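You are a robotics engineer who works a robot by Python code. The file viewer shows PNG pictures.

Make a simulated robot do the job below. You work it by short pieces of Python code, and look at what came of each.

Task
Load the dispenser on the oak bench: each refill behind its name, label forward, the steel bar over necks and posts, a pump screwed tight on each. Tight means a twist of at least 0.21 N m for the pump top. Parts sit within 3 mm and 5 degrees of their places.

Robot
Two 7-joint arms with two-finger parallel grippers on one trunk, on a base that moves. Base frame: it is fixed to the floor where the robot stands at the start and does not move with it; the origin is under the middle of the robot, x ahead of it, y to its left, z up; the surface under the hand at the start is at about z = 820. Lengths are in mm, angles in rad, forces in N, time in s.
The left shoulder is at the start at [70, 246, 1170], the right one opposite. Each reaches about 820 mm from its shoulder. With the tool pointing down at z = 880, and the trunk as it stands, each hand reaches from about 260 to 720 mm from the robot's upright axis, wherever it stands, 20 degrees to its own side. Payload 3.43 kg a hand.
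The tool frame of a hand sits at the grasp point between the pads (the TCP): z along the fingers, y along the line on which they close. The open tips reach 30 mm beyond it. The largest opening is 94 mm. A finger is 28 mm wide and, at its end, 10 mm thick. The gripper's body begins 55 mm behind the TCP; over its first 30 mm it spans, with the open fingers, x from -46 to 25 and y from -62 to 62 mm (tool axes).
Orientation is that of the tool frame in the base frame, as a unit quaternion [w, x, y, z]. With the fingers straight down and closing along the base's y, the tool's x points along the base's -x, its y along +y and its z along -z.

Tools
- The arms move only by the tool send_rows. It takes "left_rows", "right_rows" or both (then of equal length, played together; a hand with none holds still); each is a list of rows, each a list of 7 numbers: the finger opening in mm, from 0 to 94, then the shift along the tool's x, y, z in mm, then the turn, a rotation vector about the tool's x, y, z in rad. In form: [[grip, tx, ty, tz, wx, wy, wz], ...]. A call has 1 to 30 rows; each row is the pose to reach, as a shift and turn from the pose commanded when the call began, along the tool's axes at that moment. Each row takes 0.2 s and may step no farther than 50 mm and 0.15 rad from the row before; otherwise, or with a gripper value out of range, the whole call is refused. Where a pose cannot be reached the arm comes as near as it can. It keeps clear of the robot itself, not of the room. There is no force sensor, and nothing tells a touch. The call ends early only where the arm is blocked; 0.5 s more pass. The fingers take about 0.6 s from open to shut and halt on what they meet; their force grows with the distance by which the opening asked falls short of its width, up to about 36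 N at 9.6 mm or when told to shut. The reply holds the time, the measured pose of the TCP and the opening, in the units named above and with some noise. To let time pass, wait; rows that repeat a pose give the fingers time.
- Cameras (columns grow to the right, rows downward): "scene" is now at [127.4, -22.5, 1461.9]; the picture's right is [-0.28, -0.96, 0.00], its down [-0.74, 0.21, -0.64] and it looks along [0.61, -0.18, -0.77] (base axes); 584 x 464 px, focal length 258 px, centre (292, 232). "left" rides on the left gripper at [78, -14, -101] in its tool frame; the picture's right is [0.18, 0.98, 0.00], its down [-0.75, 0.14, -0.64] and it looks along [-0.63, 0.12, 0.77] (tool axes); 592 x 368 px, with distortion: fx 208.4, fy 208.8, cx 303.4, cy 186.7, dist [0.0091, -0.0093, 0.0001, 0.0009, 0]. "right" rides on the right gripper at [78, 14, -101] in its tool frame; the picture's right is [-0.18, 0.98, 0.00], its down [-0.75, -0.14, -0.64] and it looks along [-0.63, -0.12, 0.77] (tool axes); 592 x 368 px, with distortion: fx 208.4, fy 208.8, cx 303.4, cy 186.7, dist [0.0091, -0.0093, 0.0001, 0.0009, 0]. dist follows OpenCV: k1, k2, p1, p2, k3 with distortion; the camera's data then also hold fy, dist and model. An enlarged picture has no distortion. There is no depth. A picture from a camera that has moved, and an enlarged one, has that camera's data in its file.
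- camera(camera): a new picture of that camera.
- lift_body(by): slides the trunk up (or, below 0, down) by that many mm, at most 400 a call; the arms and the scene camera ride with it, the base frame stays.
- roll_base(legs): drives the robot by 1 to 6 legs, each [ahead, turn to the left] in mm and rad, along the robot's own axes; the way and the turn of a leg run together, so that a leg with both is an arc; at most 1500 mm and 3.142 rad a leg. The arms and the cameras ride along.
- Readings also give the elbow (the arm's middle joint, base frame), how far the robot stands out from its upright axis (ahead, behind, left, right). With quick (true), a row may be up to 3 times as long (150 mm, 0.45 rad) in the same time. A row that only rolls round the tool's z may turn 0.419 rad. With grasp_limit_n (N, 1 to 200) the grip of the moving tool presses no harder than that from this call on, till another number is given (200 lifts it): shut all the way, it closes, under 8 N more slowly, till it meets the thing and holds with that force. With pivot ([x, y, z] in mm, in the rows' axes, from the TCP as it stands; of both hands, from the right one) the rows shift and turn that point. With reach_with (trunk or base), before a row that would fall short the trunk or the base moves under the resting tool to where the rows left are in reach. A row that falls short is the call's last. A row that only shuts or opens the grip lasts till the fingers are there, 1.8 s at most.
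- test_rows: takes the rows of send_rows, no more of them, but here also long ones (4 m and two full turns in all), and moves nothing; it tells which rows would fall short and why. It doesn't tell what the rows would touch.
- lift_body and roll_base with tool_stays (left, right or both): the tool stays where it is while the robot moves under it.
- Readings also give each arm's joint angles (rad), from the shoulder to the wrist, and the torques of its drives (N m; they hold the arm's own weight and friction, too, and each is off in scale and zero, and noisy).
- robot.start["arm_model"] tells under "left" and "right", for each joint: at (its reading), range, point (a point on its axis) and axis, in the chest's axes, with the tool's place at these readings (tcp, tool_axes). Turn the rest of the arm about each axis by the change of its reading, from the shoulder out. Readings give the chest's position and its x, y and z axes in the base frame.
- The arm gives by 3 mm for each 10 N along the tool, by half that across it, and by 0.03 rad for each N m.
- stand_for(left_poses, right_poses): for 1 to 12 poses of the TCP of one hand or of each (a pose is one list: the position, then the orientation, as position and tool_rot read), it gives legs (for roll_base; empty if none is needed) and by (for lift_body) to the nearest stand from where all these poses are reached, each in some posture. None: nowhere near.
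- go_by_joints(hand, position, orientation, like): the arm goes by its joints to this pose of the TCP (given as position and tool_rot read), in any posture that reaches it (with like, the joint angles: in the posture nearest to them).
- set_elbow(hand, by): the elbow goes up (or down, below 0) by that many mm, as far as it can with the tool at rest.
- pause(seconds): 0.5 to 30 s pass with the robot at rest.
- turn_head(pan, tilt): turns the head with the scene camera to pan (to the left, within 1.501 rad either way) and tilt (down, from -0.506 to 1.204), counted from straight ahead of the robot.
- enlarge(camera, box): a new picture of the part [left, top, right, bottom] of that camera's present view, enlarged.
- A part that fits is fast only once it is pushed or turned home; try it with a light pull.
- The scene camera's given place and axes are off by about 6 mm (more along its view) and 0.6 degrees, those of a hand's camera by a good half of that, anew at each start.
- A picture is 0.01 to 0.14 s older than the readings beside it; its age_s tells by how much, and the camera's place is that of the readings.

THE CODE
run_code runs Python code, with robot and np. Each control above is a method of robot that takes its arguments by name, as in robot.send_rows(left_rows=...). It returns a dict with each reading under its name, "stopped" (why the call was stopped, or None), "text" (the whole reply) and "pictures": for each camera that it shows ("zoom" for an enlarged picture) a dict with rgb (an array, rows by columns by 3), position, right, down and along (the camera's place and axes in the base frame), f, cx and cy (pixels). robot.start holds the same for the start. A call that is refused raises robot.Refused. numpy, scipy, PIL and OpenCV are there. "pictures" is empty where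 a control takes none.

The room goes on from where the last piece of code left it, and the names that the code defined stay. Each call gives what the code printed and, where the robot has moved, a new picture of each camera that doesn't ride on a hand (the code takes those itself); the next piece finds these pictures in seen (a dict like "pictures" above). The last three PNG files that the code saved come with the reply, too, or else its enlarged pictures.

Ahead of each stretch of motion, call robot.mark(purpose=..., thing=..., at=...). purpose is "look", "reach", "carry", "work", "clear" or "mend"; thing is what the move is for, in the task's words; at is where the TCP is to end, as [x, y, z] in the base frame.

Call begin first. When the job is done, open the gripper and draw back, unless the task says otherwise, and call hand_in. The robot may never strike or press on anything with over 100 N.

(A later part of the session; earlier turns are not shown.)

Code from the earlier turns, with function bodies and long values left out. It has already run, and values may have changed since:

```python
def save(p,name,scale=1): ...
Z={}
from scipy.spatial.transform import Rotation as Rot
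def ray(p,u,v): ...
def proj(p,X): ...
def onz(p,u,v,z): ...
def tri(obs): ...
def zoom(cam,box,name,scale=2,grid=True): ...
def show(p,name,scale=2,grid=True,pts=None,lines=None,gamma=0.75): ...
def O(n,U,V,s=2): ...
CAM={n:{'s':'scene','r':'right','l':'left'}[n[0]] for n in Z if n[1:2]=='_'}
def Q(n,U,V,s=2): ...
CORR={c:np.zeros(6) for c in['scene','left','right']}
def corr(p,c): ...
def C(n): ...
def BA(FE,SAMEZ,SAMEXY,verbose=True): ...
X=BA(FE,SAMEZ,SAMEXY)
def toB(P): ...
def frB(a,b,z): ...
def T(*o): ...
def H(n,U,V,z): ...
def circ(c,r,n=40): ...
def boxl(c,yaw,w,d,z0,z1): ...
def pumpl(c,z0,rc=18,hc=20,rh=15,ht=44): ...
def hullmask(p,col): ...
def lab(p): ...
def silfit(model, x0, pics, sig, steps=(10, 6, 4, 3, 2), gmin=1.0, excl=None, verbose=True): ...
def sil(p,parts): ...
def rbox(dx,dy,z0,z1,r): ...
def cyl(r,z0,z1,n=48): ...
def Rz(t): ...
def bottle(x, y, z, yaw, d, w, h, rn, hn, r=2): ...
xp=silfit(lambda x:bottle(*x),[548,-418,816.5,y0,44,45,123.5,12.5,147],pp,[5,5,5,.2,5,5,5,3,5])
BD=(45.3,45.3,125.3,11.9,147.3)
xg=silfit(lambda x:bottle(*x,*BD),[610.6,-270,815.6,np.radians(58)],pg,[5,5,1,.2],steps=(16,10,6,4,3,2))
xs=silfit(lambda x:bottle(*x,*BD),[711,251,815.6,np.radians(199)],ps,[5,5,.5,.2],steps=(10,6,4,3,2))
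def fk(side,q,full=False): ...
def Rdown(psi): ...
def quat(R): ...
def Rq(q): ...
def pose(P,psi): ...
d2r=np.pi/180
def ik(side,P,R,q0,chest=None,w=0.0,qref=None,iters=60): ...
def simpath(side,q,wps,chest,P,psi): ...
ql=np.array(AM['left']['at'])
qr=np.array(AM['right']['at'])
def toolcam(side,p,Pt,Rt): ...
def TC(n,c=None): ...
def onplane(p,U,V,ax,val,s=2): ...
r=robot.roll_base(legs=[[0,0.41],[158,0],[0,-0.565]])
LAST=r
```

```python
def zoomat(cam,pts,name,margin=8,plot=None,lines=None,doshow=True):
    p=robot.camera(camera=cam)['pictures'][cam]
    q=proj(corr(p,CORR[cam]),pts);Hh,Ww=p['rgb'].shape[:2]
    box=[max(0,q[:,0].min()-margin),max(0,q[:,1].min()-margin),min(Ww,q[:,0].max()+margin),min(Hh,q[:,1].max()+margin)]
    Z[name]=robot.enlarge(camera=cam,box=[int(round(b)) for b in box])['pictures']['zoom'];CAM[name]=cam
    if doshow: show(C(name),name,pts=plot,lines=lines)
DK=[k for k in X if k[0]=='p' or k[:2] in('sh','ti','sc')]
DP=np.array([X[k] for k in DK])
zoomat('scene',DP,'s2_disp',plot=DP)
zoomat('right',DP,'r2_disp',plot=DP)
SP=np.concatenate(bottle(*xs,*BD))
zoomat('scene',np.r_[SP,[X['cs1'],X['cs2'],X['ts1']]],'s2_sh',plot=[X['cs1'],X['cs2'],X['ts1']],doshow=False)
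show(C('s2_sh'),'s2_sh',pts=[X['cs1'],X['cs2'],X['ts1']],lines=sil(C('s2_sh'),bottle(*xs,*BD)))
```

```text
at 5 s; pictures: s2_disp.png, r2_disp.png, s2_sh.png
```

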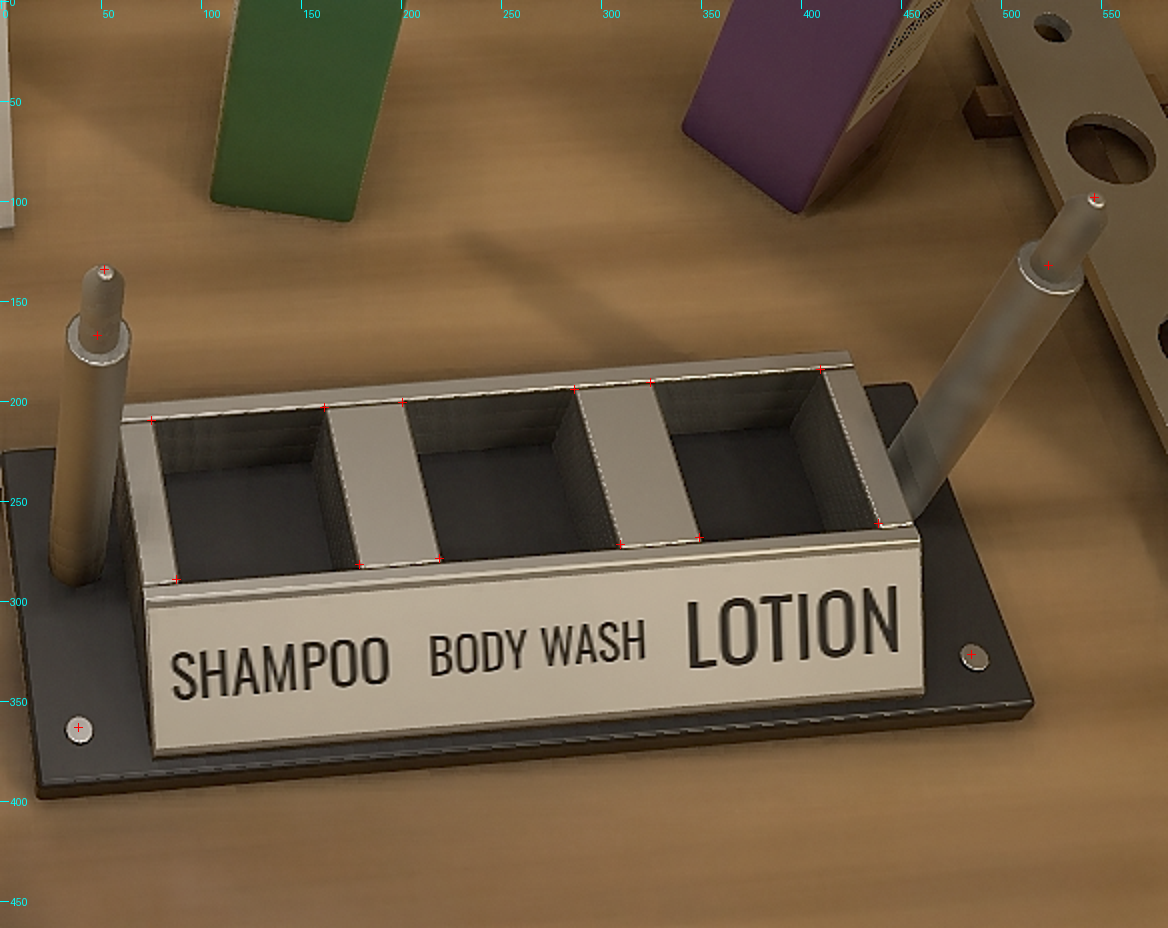

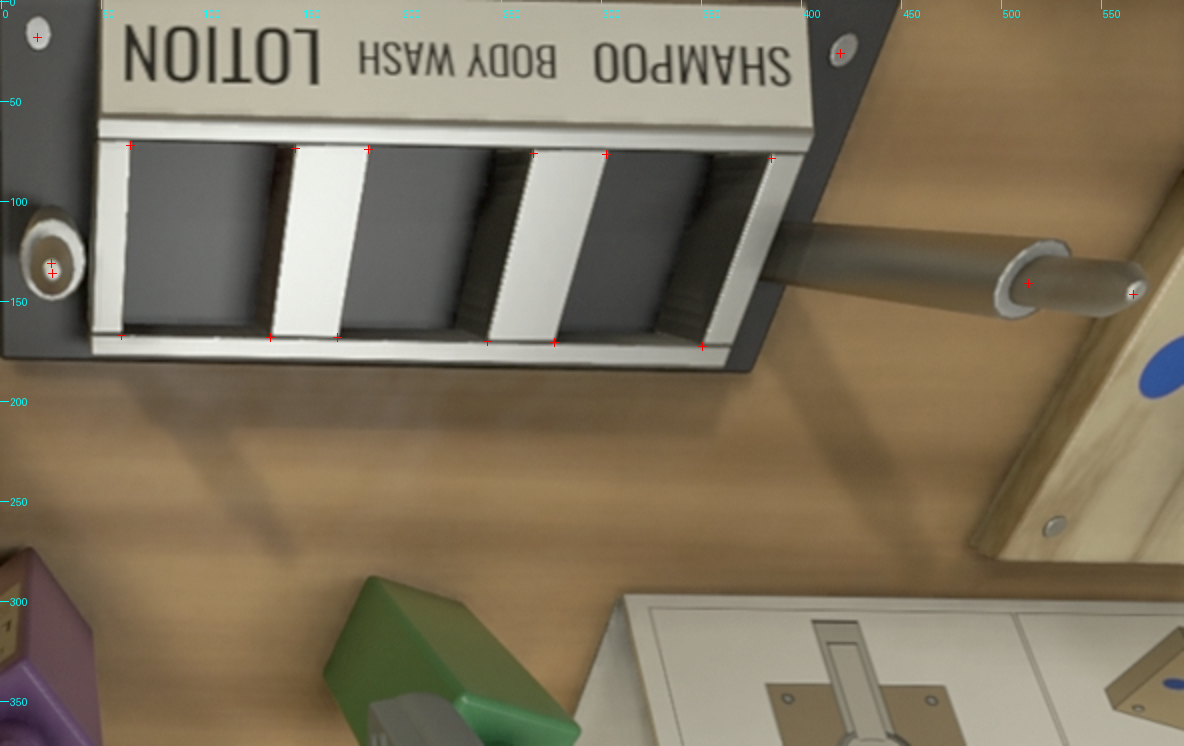

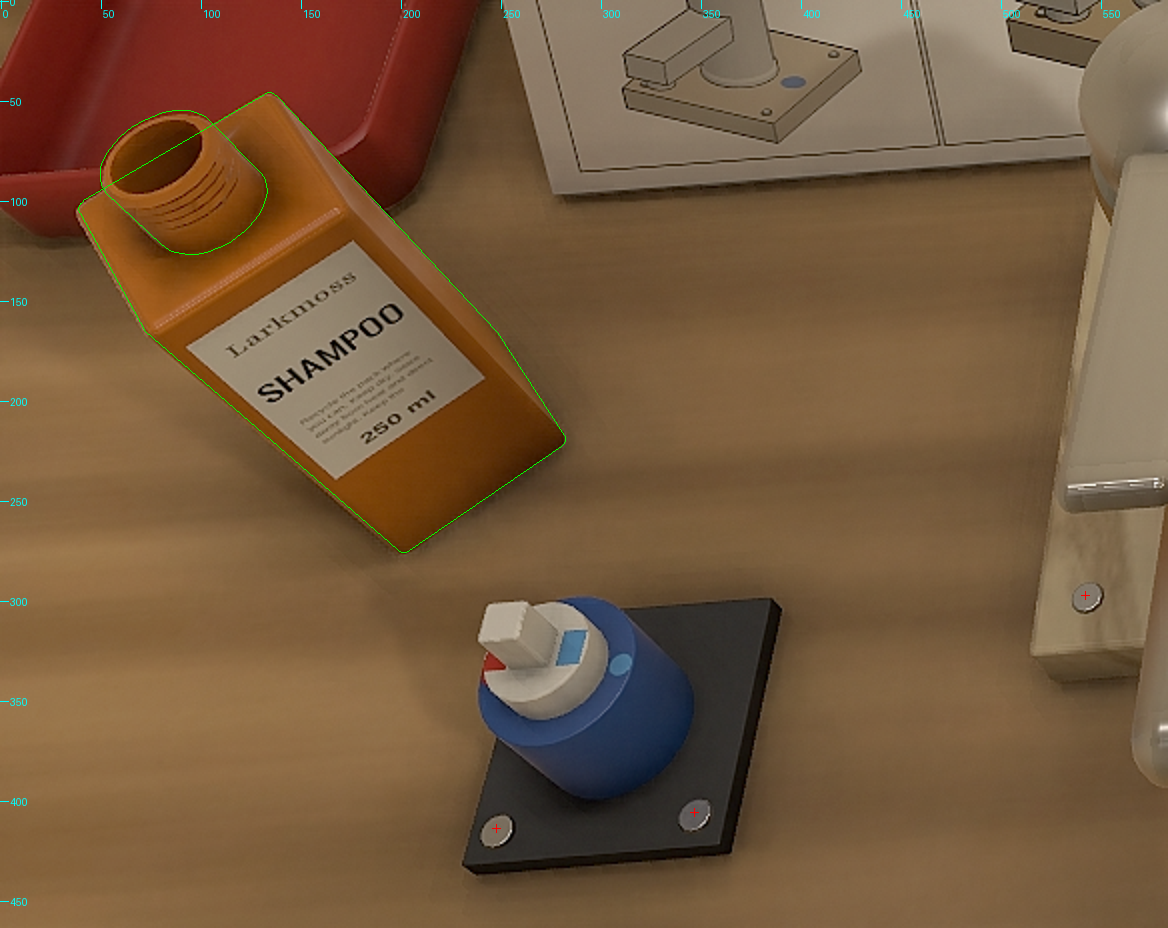

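```python
GP=np.concatenate(bottle(*xg,*BD));PP=np.concatenate(bottle(*xp[:4],*BD))
zoomat('scene',GP,'s2_green',margin=4,doshow=False);zoomat('scene',PP,'s2_purp',margin=4,doshow=False);zoomat('scene',SP,'s2_shb',margin=4,doshow=False)
zoomat('right',GP,'r2_green',doshow=False);zoomat('right',PP,'r2_purp',doshow=False)
zoomat('left',GP,'l2_green',doshow=False);zoomat('left',SP,'l2_sh',doshow=False)
for names,x0 in[(['s2_green'],xg),(['s2_purp'],xp[:4]),(['s2_shb'],xs),(['r2_purp'],xp[:4]),(['l_green'],xg),(['s_green'],xg),(['s_purp'],xp[:4]),(['r_purp'],xp[:4])]:
    x=silfit(lambda x:bottle(*x,11.9,147.3),np.r_[x0,45.3,45.3,125.3],[C(n) for n in names],[3,3,1,.1,3,3,.5],steps=(6,4,3,2))
    print(names,x.round(2),np.degrees(x[3]).round(1))
for n,x in[('r2_green',xg),('l2_green',xg),('l2_sh',xs)]: show(C(n),n,lines=sil(C(n),bottle(*x,*BD)))
```

```text
n 264 med 0.26
['s2_green'] [ 610.42 -270.9   813.75    0.94   45.03   44.3   126.67] 53.8
n 268 med 0.23
['s2_purp'] [ 549.03 -420.2   812.08    3.43   45.9    45.32  126.04] 196.4
n 311 med 0.25
['s2_shb'] [716.42 254.87 808.11   3.47  47.61  46.35 124.89] 198.8
n 194 med 0.03
['r2_purp'] [ 547.71 -417.15  815.51    3.43   44.62   45.16  126.87] 196.7
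n 243 med 0.28
['l_green'] [ 611.22 -270.16  814.75    0.95   45.63   44.29  126.99] 54.2
n 239 med 0.24
['s_green'] [ 612.3  -271.2   812.93    0.94   45.79   45.03  126.01] 53.8
n 262 med 0.27
['s_purp'] [ 549.74 -419.35  812.85    3.43   45.52   45.06  126.04] 196.7
n 201 med 0.23
['r_purp'] [ 549.66 -417.97  813.82    3.43   45.4    45.82  126.21] 196.4
at 5 s; pictures: r2_green.png, l2_green.png, l2_sh.png
```

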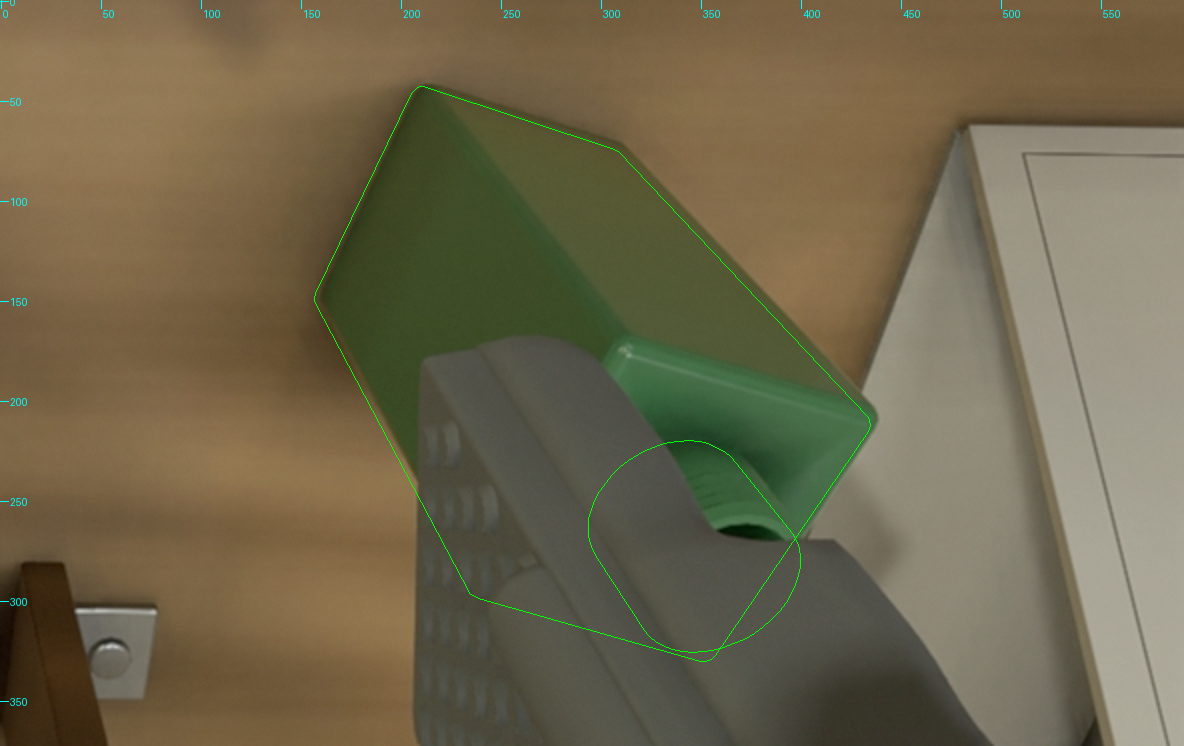

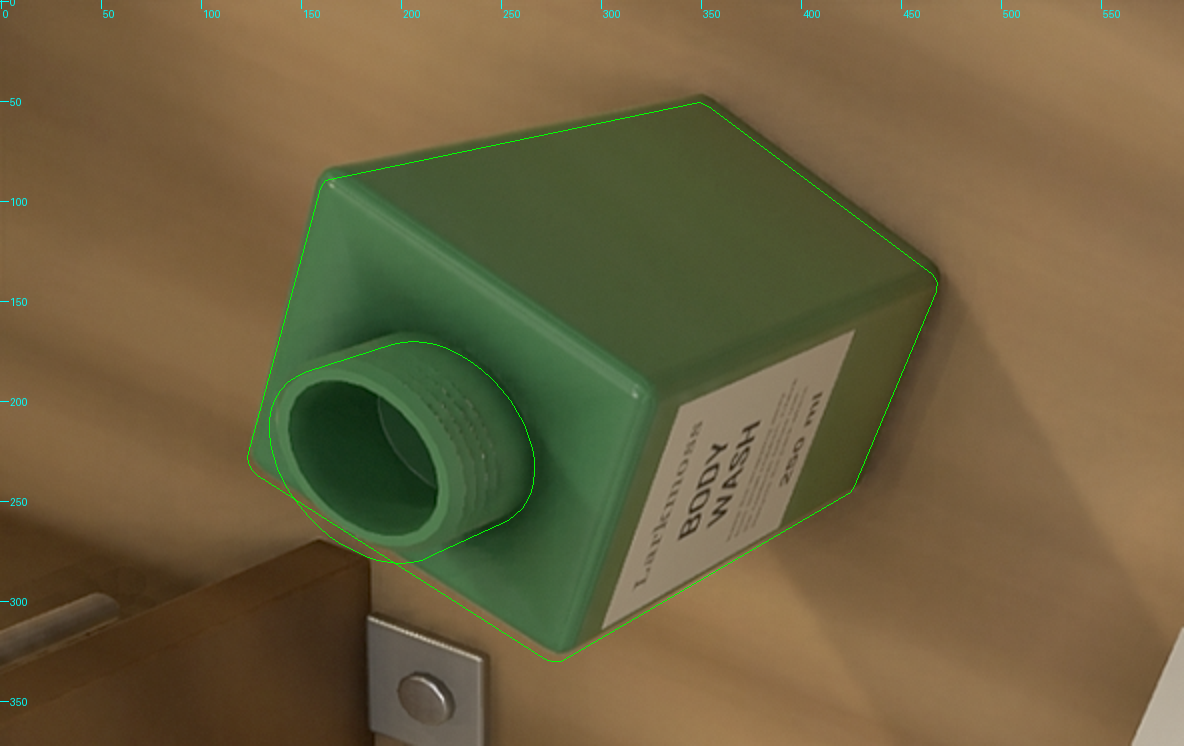

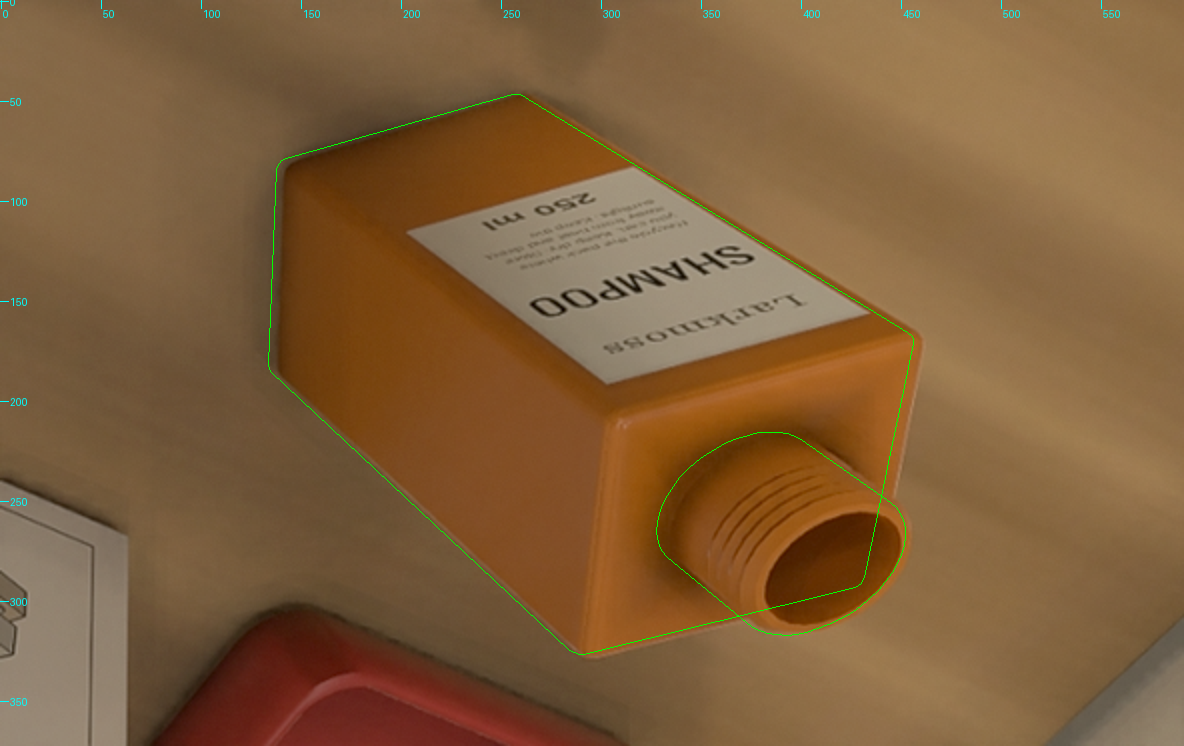

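```python
from scipy.ndimage import gaussian_filter1d
def meas(side,r=None):
    r=r or LAST;return np.array(r[side+'_position'],float),Rq(r[side+'_tool_rot'])
def psi_of(R): return np.arctan2(-R[1,0],-R[0,0])
CMD={}
for s in('left','right'):
    P,R=meas(s);CMD[s]=dict(P=P,psi=psi_of(R),tilt=np.zeros(2),g=94.)
def Rc(psi,tilt): return Rot.from_rotvec([tilt[0],tilt[1],0]).as_matrix()@Rdown(psi)
def plan(side,wps,step=38,dpsi=.135,blend=18,n=None,ease=True):
    # wps: list of (P,psi,grip[,tilt]); returns states [x,y,z,psi,g,tx,ty]
    c=CMD[side];S=[np.r_[c['P'],c['psi'],c['g'],c['tilt']]]
    for w in wps:
        S.append(np.r_[w[0],S[-1][3] if w[1] is None else w[1],S[-1][4] if w[2] is None else w[2],w[3] if len(w)>3 else S[-1][5:]])
    S=np.array(S);d=np.diff(S,axis=0)
    cost=np.maximum.reduce([np.linalg.norm(d[:,:3],axis=1)/step,abs(d[:,3])/dpsi,np.full(len(d),1e-3)])
    t=np.r_[0,np.cumsum(cost)];tt=np.linspace(0,t[-1],600)
    Dn=np.stack([np.interp(tt,t,S[:,k]) for k in range(7)],1)
    if len(wps)>1 and blend>0:
        sg=min(blend/step/t[-1]*600,120);m=599
        E=np.r_[2*Dn[0]-Dn[m:0:-1],Dn,2*Dn[-1]-Dn[-2:-m-2:-1]]
        Dn=gaussian_filter1d(E,sg,axis=0)[m:m+600]
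    if n is None: n=int(np.ceil(t[-1]+(2 if ease else 0)))
    n=max(n,1)
    v=np.ones(n)
    if ease and n>=3:
        k=2 if n>=5 else 1
        ramp=np.arange(1,k+1)/(k+1);v[:k]=ramp;v[n-k:]=ramp[::-1]
    u=np.cumsum(v)/v.sum()*t[-1]
    return np.stack([np.interp(u,tt,Dn[:,k]) for k in range(7)],1)
def torows(side,St):
    c=CMD[side];R0=Rc(c['psi'],c['tilt']);rows=[]
    for s in St:
        rv=Rot.from_matrix(R0.T@Rc(s[3],s[5:])).as_rotvec()
        dp=s[3]-c['psi']
        if abs(dp)>3.0:
            a=np.linalg.norm(rv)
            if a>1e-9 and abs(rv[2]+dp)>3: rv=rv/a*(a-2*np.pi)
        rows.append([float(np.clip(s[4],0,94))]+[float(v) for v in R0.T@(s[:3]-c['P'])]+[float(v) for v in rv])
    return rows
LOG=[]
def report(side,r=None):
    r=r or LAST;P,R=meas(side,r);c=CMD[side]
    e=Rot.from_matrix(R@Rc(c['psi'],c['tilt']).T).as_rotvec()
    print(side,'P',P,'B',toB(P),'err',(P-c['P']).round(1),'rot',e.round(4),'psi %.1f'%np.degrees(psi_of(R)),'grip',r[side+'_grip_width'])
    print('   q',r[side+'_joint angles'],'tq',r[side+'_joint torques'],'elbowB',toB(r[side+'_elbow']),'chest z',r['chest position'][2])
def run(left=None,right=None,test=True,quiet=False,**kw):
    global LAST
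    St={k:v for k,v in(('left',left),('right',right)) if v is not None}
    n=max(len(v) for v in St.values())
    for k in St: St[k]=np.r_[St[k],np.repeat(St[k][-1:],n-len(St[k]),0)]
    assert n<=30,n
    a={k+'_rows':torows(k,v) for k,v in St.items()}
    if test:
        t=robot.test_rows(**a)
        if 'every row is in reach' not in t['text']: print('TEST:',t['text']);raise RuntimeError('reach')
    r=robot.send_rows(**a,**kw);LAST=r;LOG.append(r)
    for k,v in St.items(): CMD[k]=dict(P=v[-1,:3].copy(),psi=v[-1,3],g=v[-1,4],tilt=v[-1,5:].copy())
    if r['stopped']: print('STOPPED',r['stopped'],r['text']);raise RuntimeError('stopped')
    if not quiet:
        print('t',r['time_s'],'rows',n)
        for k in St: report(k)
    return r
xs2=silfit(lambda x:bottle(*x,*BD),xs,[C(n) for n in['s_sh','s2_shb','l2_sh']],[3,3,2,.1],steps=(6,4,3,2));print(xs2,np.degrees(xs2[3]))
psS=xs2[3]-270*d2r
St=plan('left',[([xs2[0],xs2[1],1075],psS,74),([xs2[0],xs2[1],1010],psS,74)],blend=25)
print(St.round(1))
robot.mark(purpose='reach',thing='shampoo refill',at=[float(xs2[0]),float(xs2[1]),929])
r=run(left=St);print(r['text']);print(list(r['pictures']))
```

```text
n 613 med 0.26
[709.95201673 251.50002928 816.39153481   3.45505419] 197.9600230834877
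[[ 6.2310e+02 -3.8200e+01  1.2181e+03 -2.0000e-01  9.3300e+01  0.0000e+00
   0.0000e+00]
 [ 6.2960e+02 -1.6600e+01  1.2074e+03 -3.0000e-01  9.1800e+01  0.0000e+00
   0.0000e+00]
 [ 6.3930e+02  1.5900e+01  1.1914e+03 -4.0000e-01  8.9700e+01  0.0000e+00
   0.0000e+00]
 [ 6.4910e+02  4.8300e+01  1.1753e+03 -5.0000e-01  8.7500e+01  0.0000e+00
   0.0000e+00]
 [ 6.5880e+02  8.0700e+01  1.1593e+03 -6.0000e-01  8.5400e+01  0.0000e+00
   0.0000e+00]
 [ 6.6850e+02  1.1320e+02  1.1433e+03 -8.0000e-01  8.3200e+01  0.0000e+00
   0.0000e+00]
 [ 6.7820e+02  1.4560e+02  1.1273e+03 -9.0000e-01  8.1000e+01  0.0000e+00
   0.0000e+00]
 [ 6.8790e+02  1.7800e+02  1.1113e+03 -1.0000e+00  7.8900e+01  0.0000e+00
   0.0000e+00]
 [ 6.9760e+02  2.1020e+02  1.0951e+03 -1.1000e+00  7.6700e+01  0.0000e+00
   0.0000e+00]
 [ 7.0590e+02  2.3790e+02  1.0759e+03 -1.2000e+00  7.4900e+01  0.0000e+00
   0.0000e+00]
 [ 7.0950e+02  2.5000e+02  1.0465e+03 -1.3000e+00  7.4100e+01  0.0000e+00
   0.0000e+00]
 [ 7.0990e+02  2.5140e+02  1.0224e+03 -1.3000e+00  7.4000e+01  0.0000e+00
   0.0000e+00]
 [ 7.1000e+02  2.5150e+02  1.0100e+03 -1.3000e+00  7.4000e+01  0.0000e+00
   0.0000e+00]]
t 7.8 rows 13
left P [ 710.9  251.  1011.9] B [  42.8  554.3 1011.9] err [ 0.9 -0.5  1.9] rot [ 0.0032 -0.0024  0.0003] psi -72.0 grip 74.0
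   q [2.297, 0.796, 0.705, 1.702, -0.681, -1.478, -0.052] tq [14.65, -2.14, 6.77, -3.76, 0.03, 0.13, 0.1] elbowB [-265.   654.3 1295.7] chest z 1171.1
time_s: 7.8
left_position: [710.9, 251.0, 1011.9]
left_tool_rot: [0.0, 0.588, 0.809, 0.002]
left_grip_width: 74.0
left_joint angles: [2.297, 0.796, 0.705, 1.702, -0.681, -1.478, -0.052]
left_joint torques: [14.65, -2.14, 6.77, -3.76, 0.03, 0.13, 0.1]
left_elbow: [459.7, 455.1, 1295.7]
right_position: [486.9, -381.5, 1150.6]
right_tool_rot: [0.0, 0.082, 0.997, 0.0]
right_grip_width: 94.0
right_joint angles: [2.962, -0.194, -0.525, 1.932, 0.67, -1.374, -0.225]
right_joint torques: [9.35, -2.12, -2.65, -5.39, 0.17, 0.17, -0.04]
right_elbow: [253.3, -160.2, 1445.5]
left joints allow a turn about the tool's z of: [3.142, -4.189]
trunk travel left (down, up): [-750.0, 90.0]
robot x, y, heading: [144.7, 63.3, -0.164]
stands out: [584.0, 272.0, 520.0, 444.0]
chest position: [145.7, 62.2, 1171.1]
chest axes: [[0.9863, -0.165, 0.0], [0.165, 0.9863, 0.0], [0.0, 0.0, 1.0]]
head pan, tilt: [-0.283, 0.876]
[]
at 8 s; pictures: scene
```

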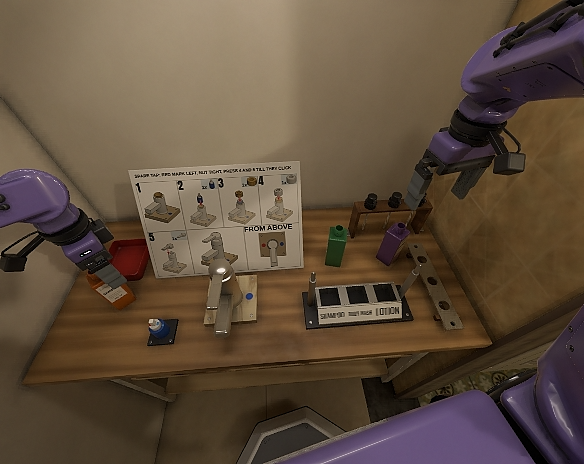

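```python
SP=np.concatenate(bottle(*xs2,*BD))
zoomat('left',SP,'l3_sh',margin=25,doshow=False)
P,R=meas('left')
zoomat('scene',np.r_[SP,[P+[0,0,60]]],'s3_sh',margin=12,doshow=False)
x3=silfit(lambda x:bottle(*x,*BD),xs2,[C('l3_sh')],[3,3,1,.1],steps=(8,6,4,3,2));print(x3,np.degrees(x3[3]))
def tips(side,r=None,w=None):
    P,R=meas(side,r);w=(r or LAST)[side+'_grip_width'] if w is None else w
    return [np.array([P+R@[x,s*w/2,z] for x,z in[(-13.5,0),(-13.5,30),(13.5,30),(13.5,0)]]) for s in(1,-1)]
for n in['l3_sh','s3_sh']: show(C(n),n,lines=sil(C(n),bottle(*xs2,*BD))+tips('left'))
```

```text
n 17 med 0.57
[708.81968579 251.06418964 816.48286998   3.5930279 ] 205.86533456235003
at 8 s; pictures: l3_sh.png, s3_sh.png
```

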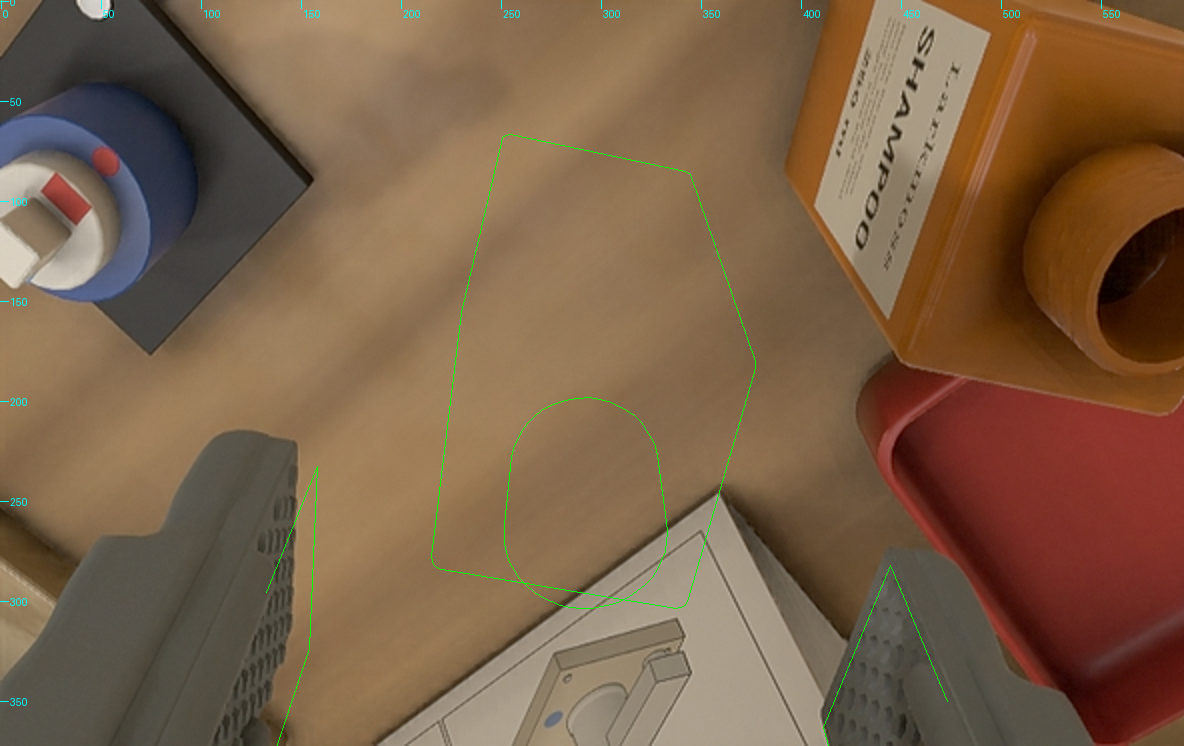

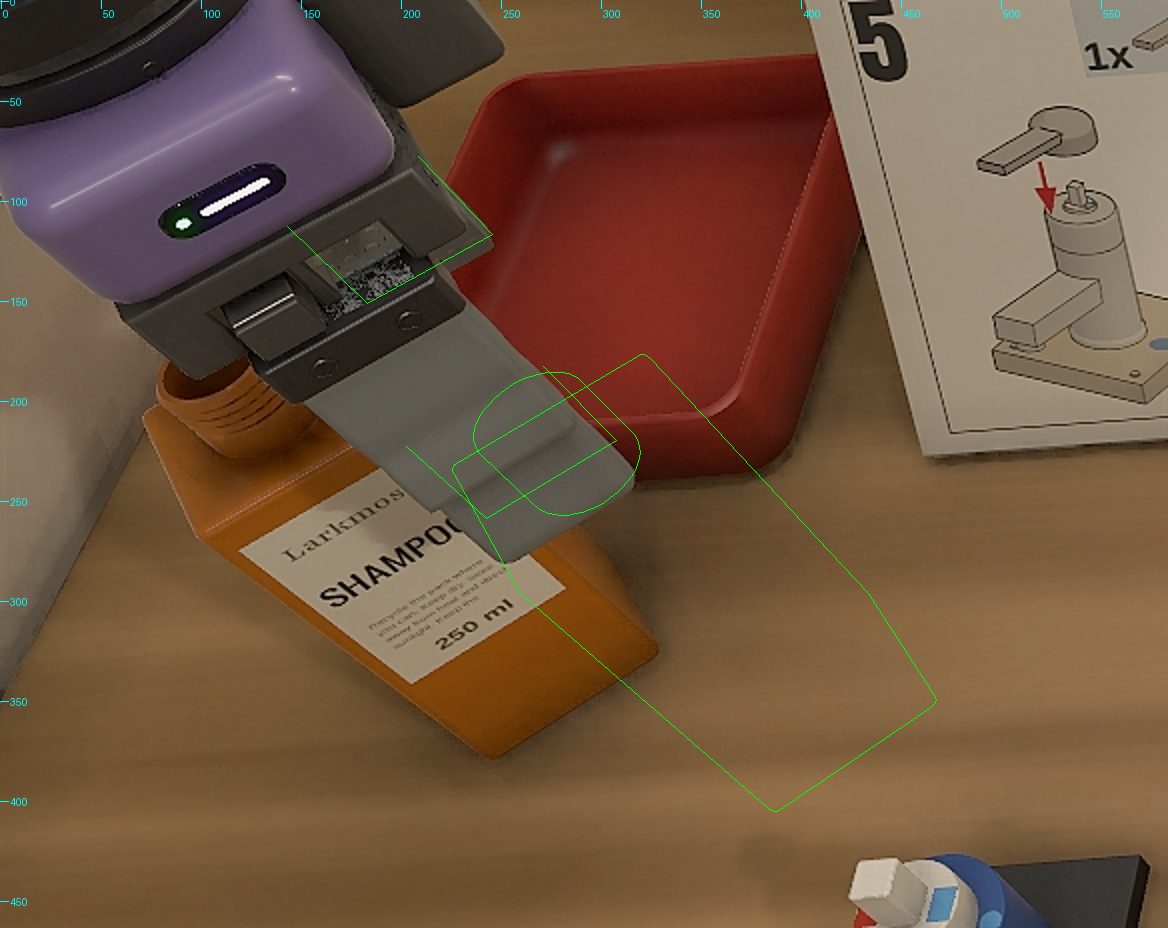

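```python
a=H('s3_sh',493,758,816.5)[0];b=H('s3_sh',658,652,816.5)[0];print(a,b)
e=(b-a)/np.linalg.norm(b-a);nrm=np.array([e[1],-e[0],0]);c0=(a+b)/2-nrm*22;y0=np.arctan2(nrm[1],nrm[0])%(2*np.pi);print(c0,np.degrees(y0))
x0=np.r_[c0[:2],816.3,y0];SP=np.concatenate(bottle(*x0,*BD))
zoomat('left',SP,'l3_sh',margin=12,doshow=False);zoomat('scene',SP,'s3_sh',margin=6,doshow=False)
xs3=silfit(lambda x:bottle(*x,*BD),x0,[C('l3_sh')],[3,3,.5,.1],steps=(16,10,6,4,3,2));print(xs3,np.degrees(xs3[3]),toB(xs3[:3]))
for n in['l3_sh','s3_sh']: show(C(n),n,lines=sil(C(n),bottle(*xs3,*BD)))
zoomat('scene',np.r_[GP,PP,DP,[X['barN'],X['tube3']+[0,0,150],X['tube1']+[0,0,150]]],'s3_all',doshow=False)
p=C('s3_all');show(p,'s3_all',lines=sil(p,bottle(*xg,*BD))+sil(p,bottle(*xp[:4],*BD)),pts=[X[k] for k in X])
```

```text
[731.2 332.3 816.5] [744.6 290.8 816.5]
[758.83568688 318.30995673 816.5       ] 197.89483057063856
n 232 med 0.25
[756.71726173 318.05244249 819.82011284   3.45717192] 198.08136010743212 [ 61.4 633.4 819.8]
at 8 s; pictures: l3_sh.png, s3_sh.png, s3_all.png
```

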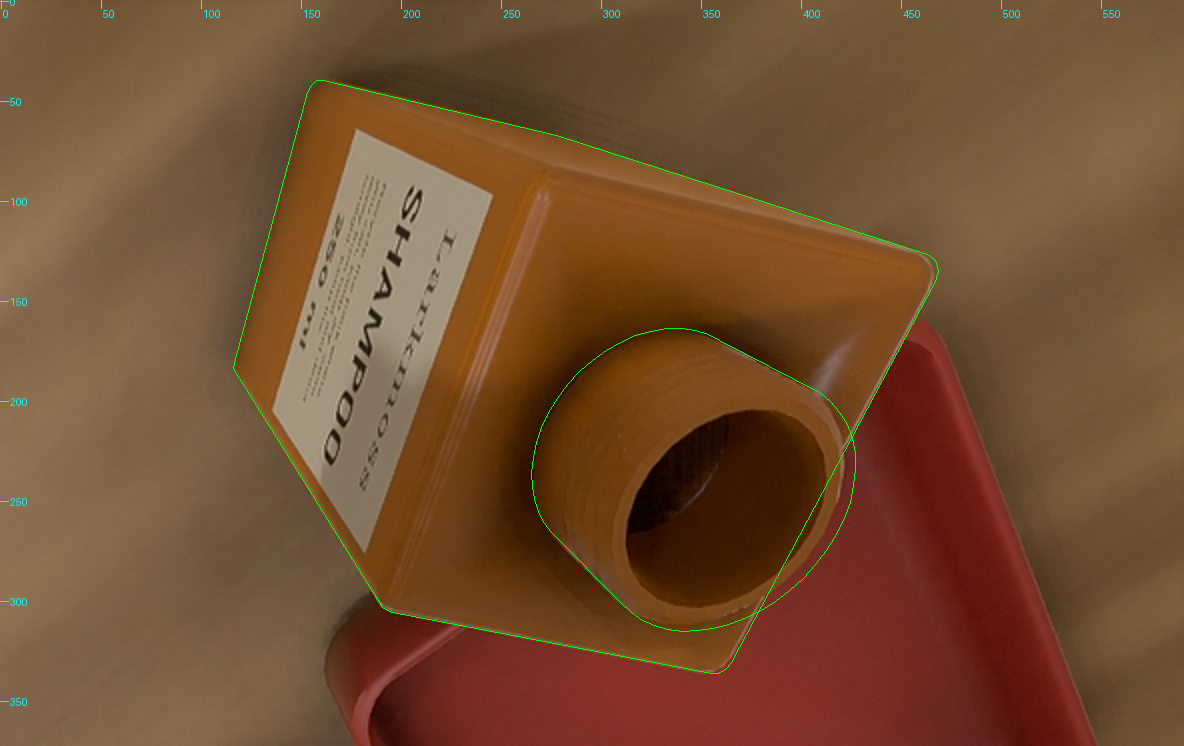

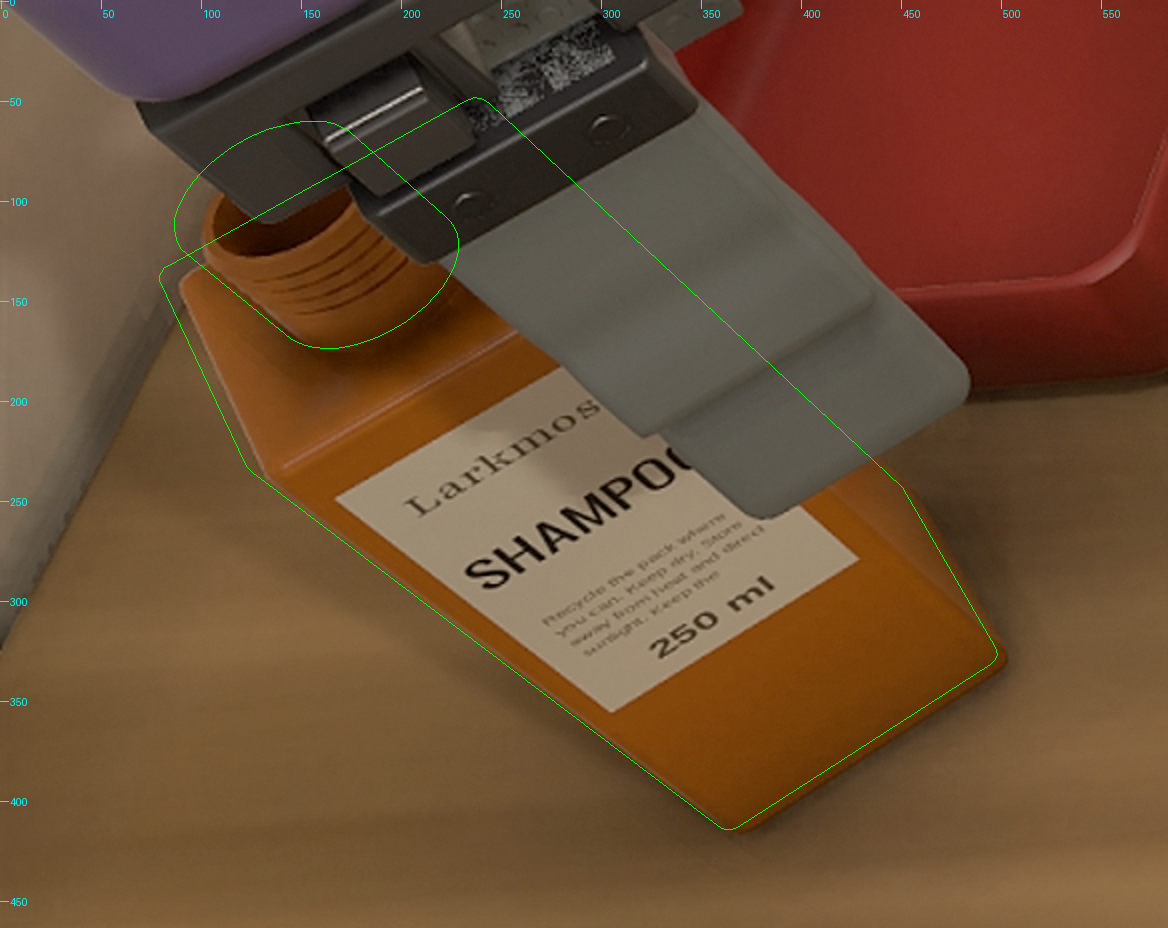

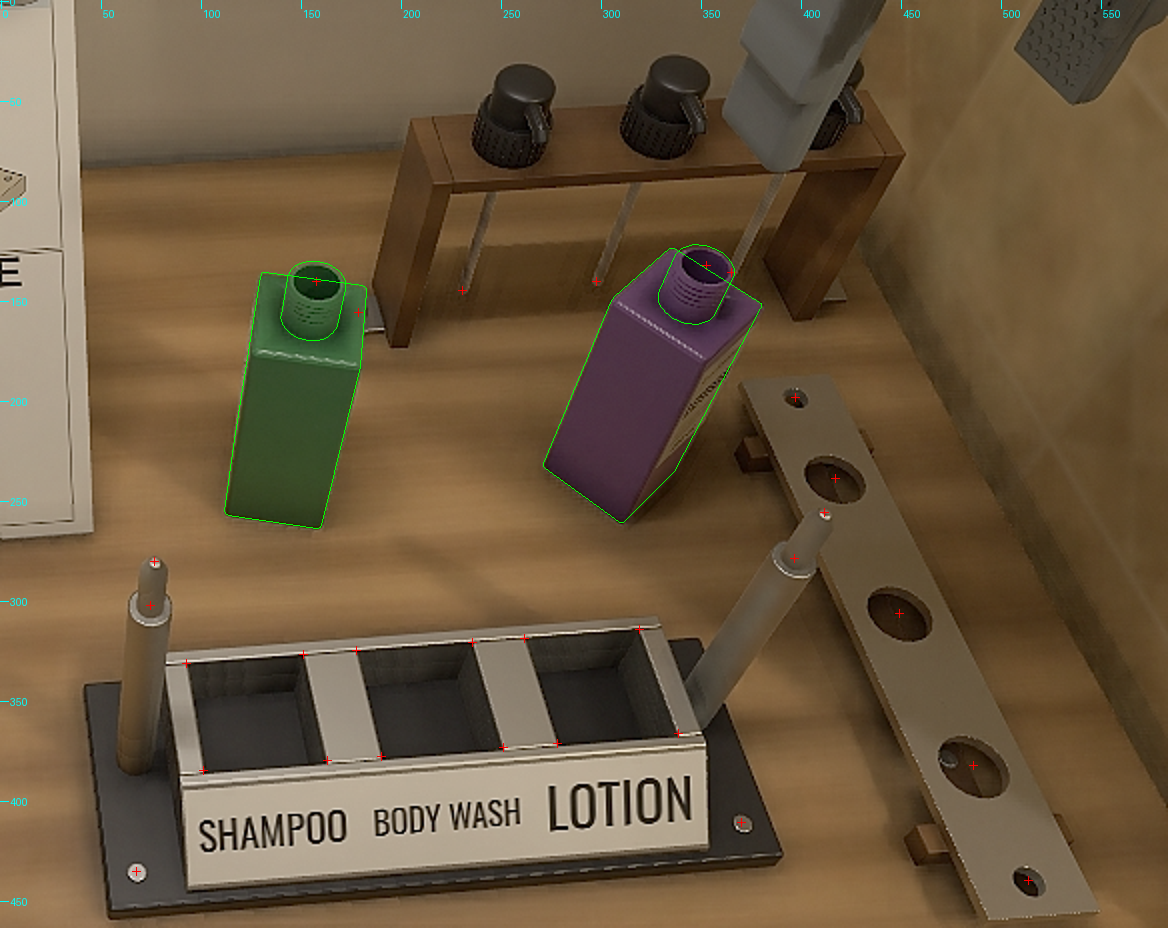

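```python
TL=np.concatenate(tips('left'));TR=np.concatenate(tips('right'))
zoomat('left',np.r_[TL,[X['cs1'],X['cs2']]],'l3_fing',margin=12)
zoomat('scene',TR,'s3_rf',margin=10)
zoomat('scene',TL,'s3_lf',margin=10)
R3=LAST
```

```text
at 8 s; pictures: l3_fing.png, s3_rf.png, s3_lf.png
```

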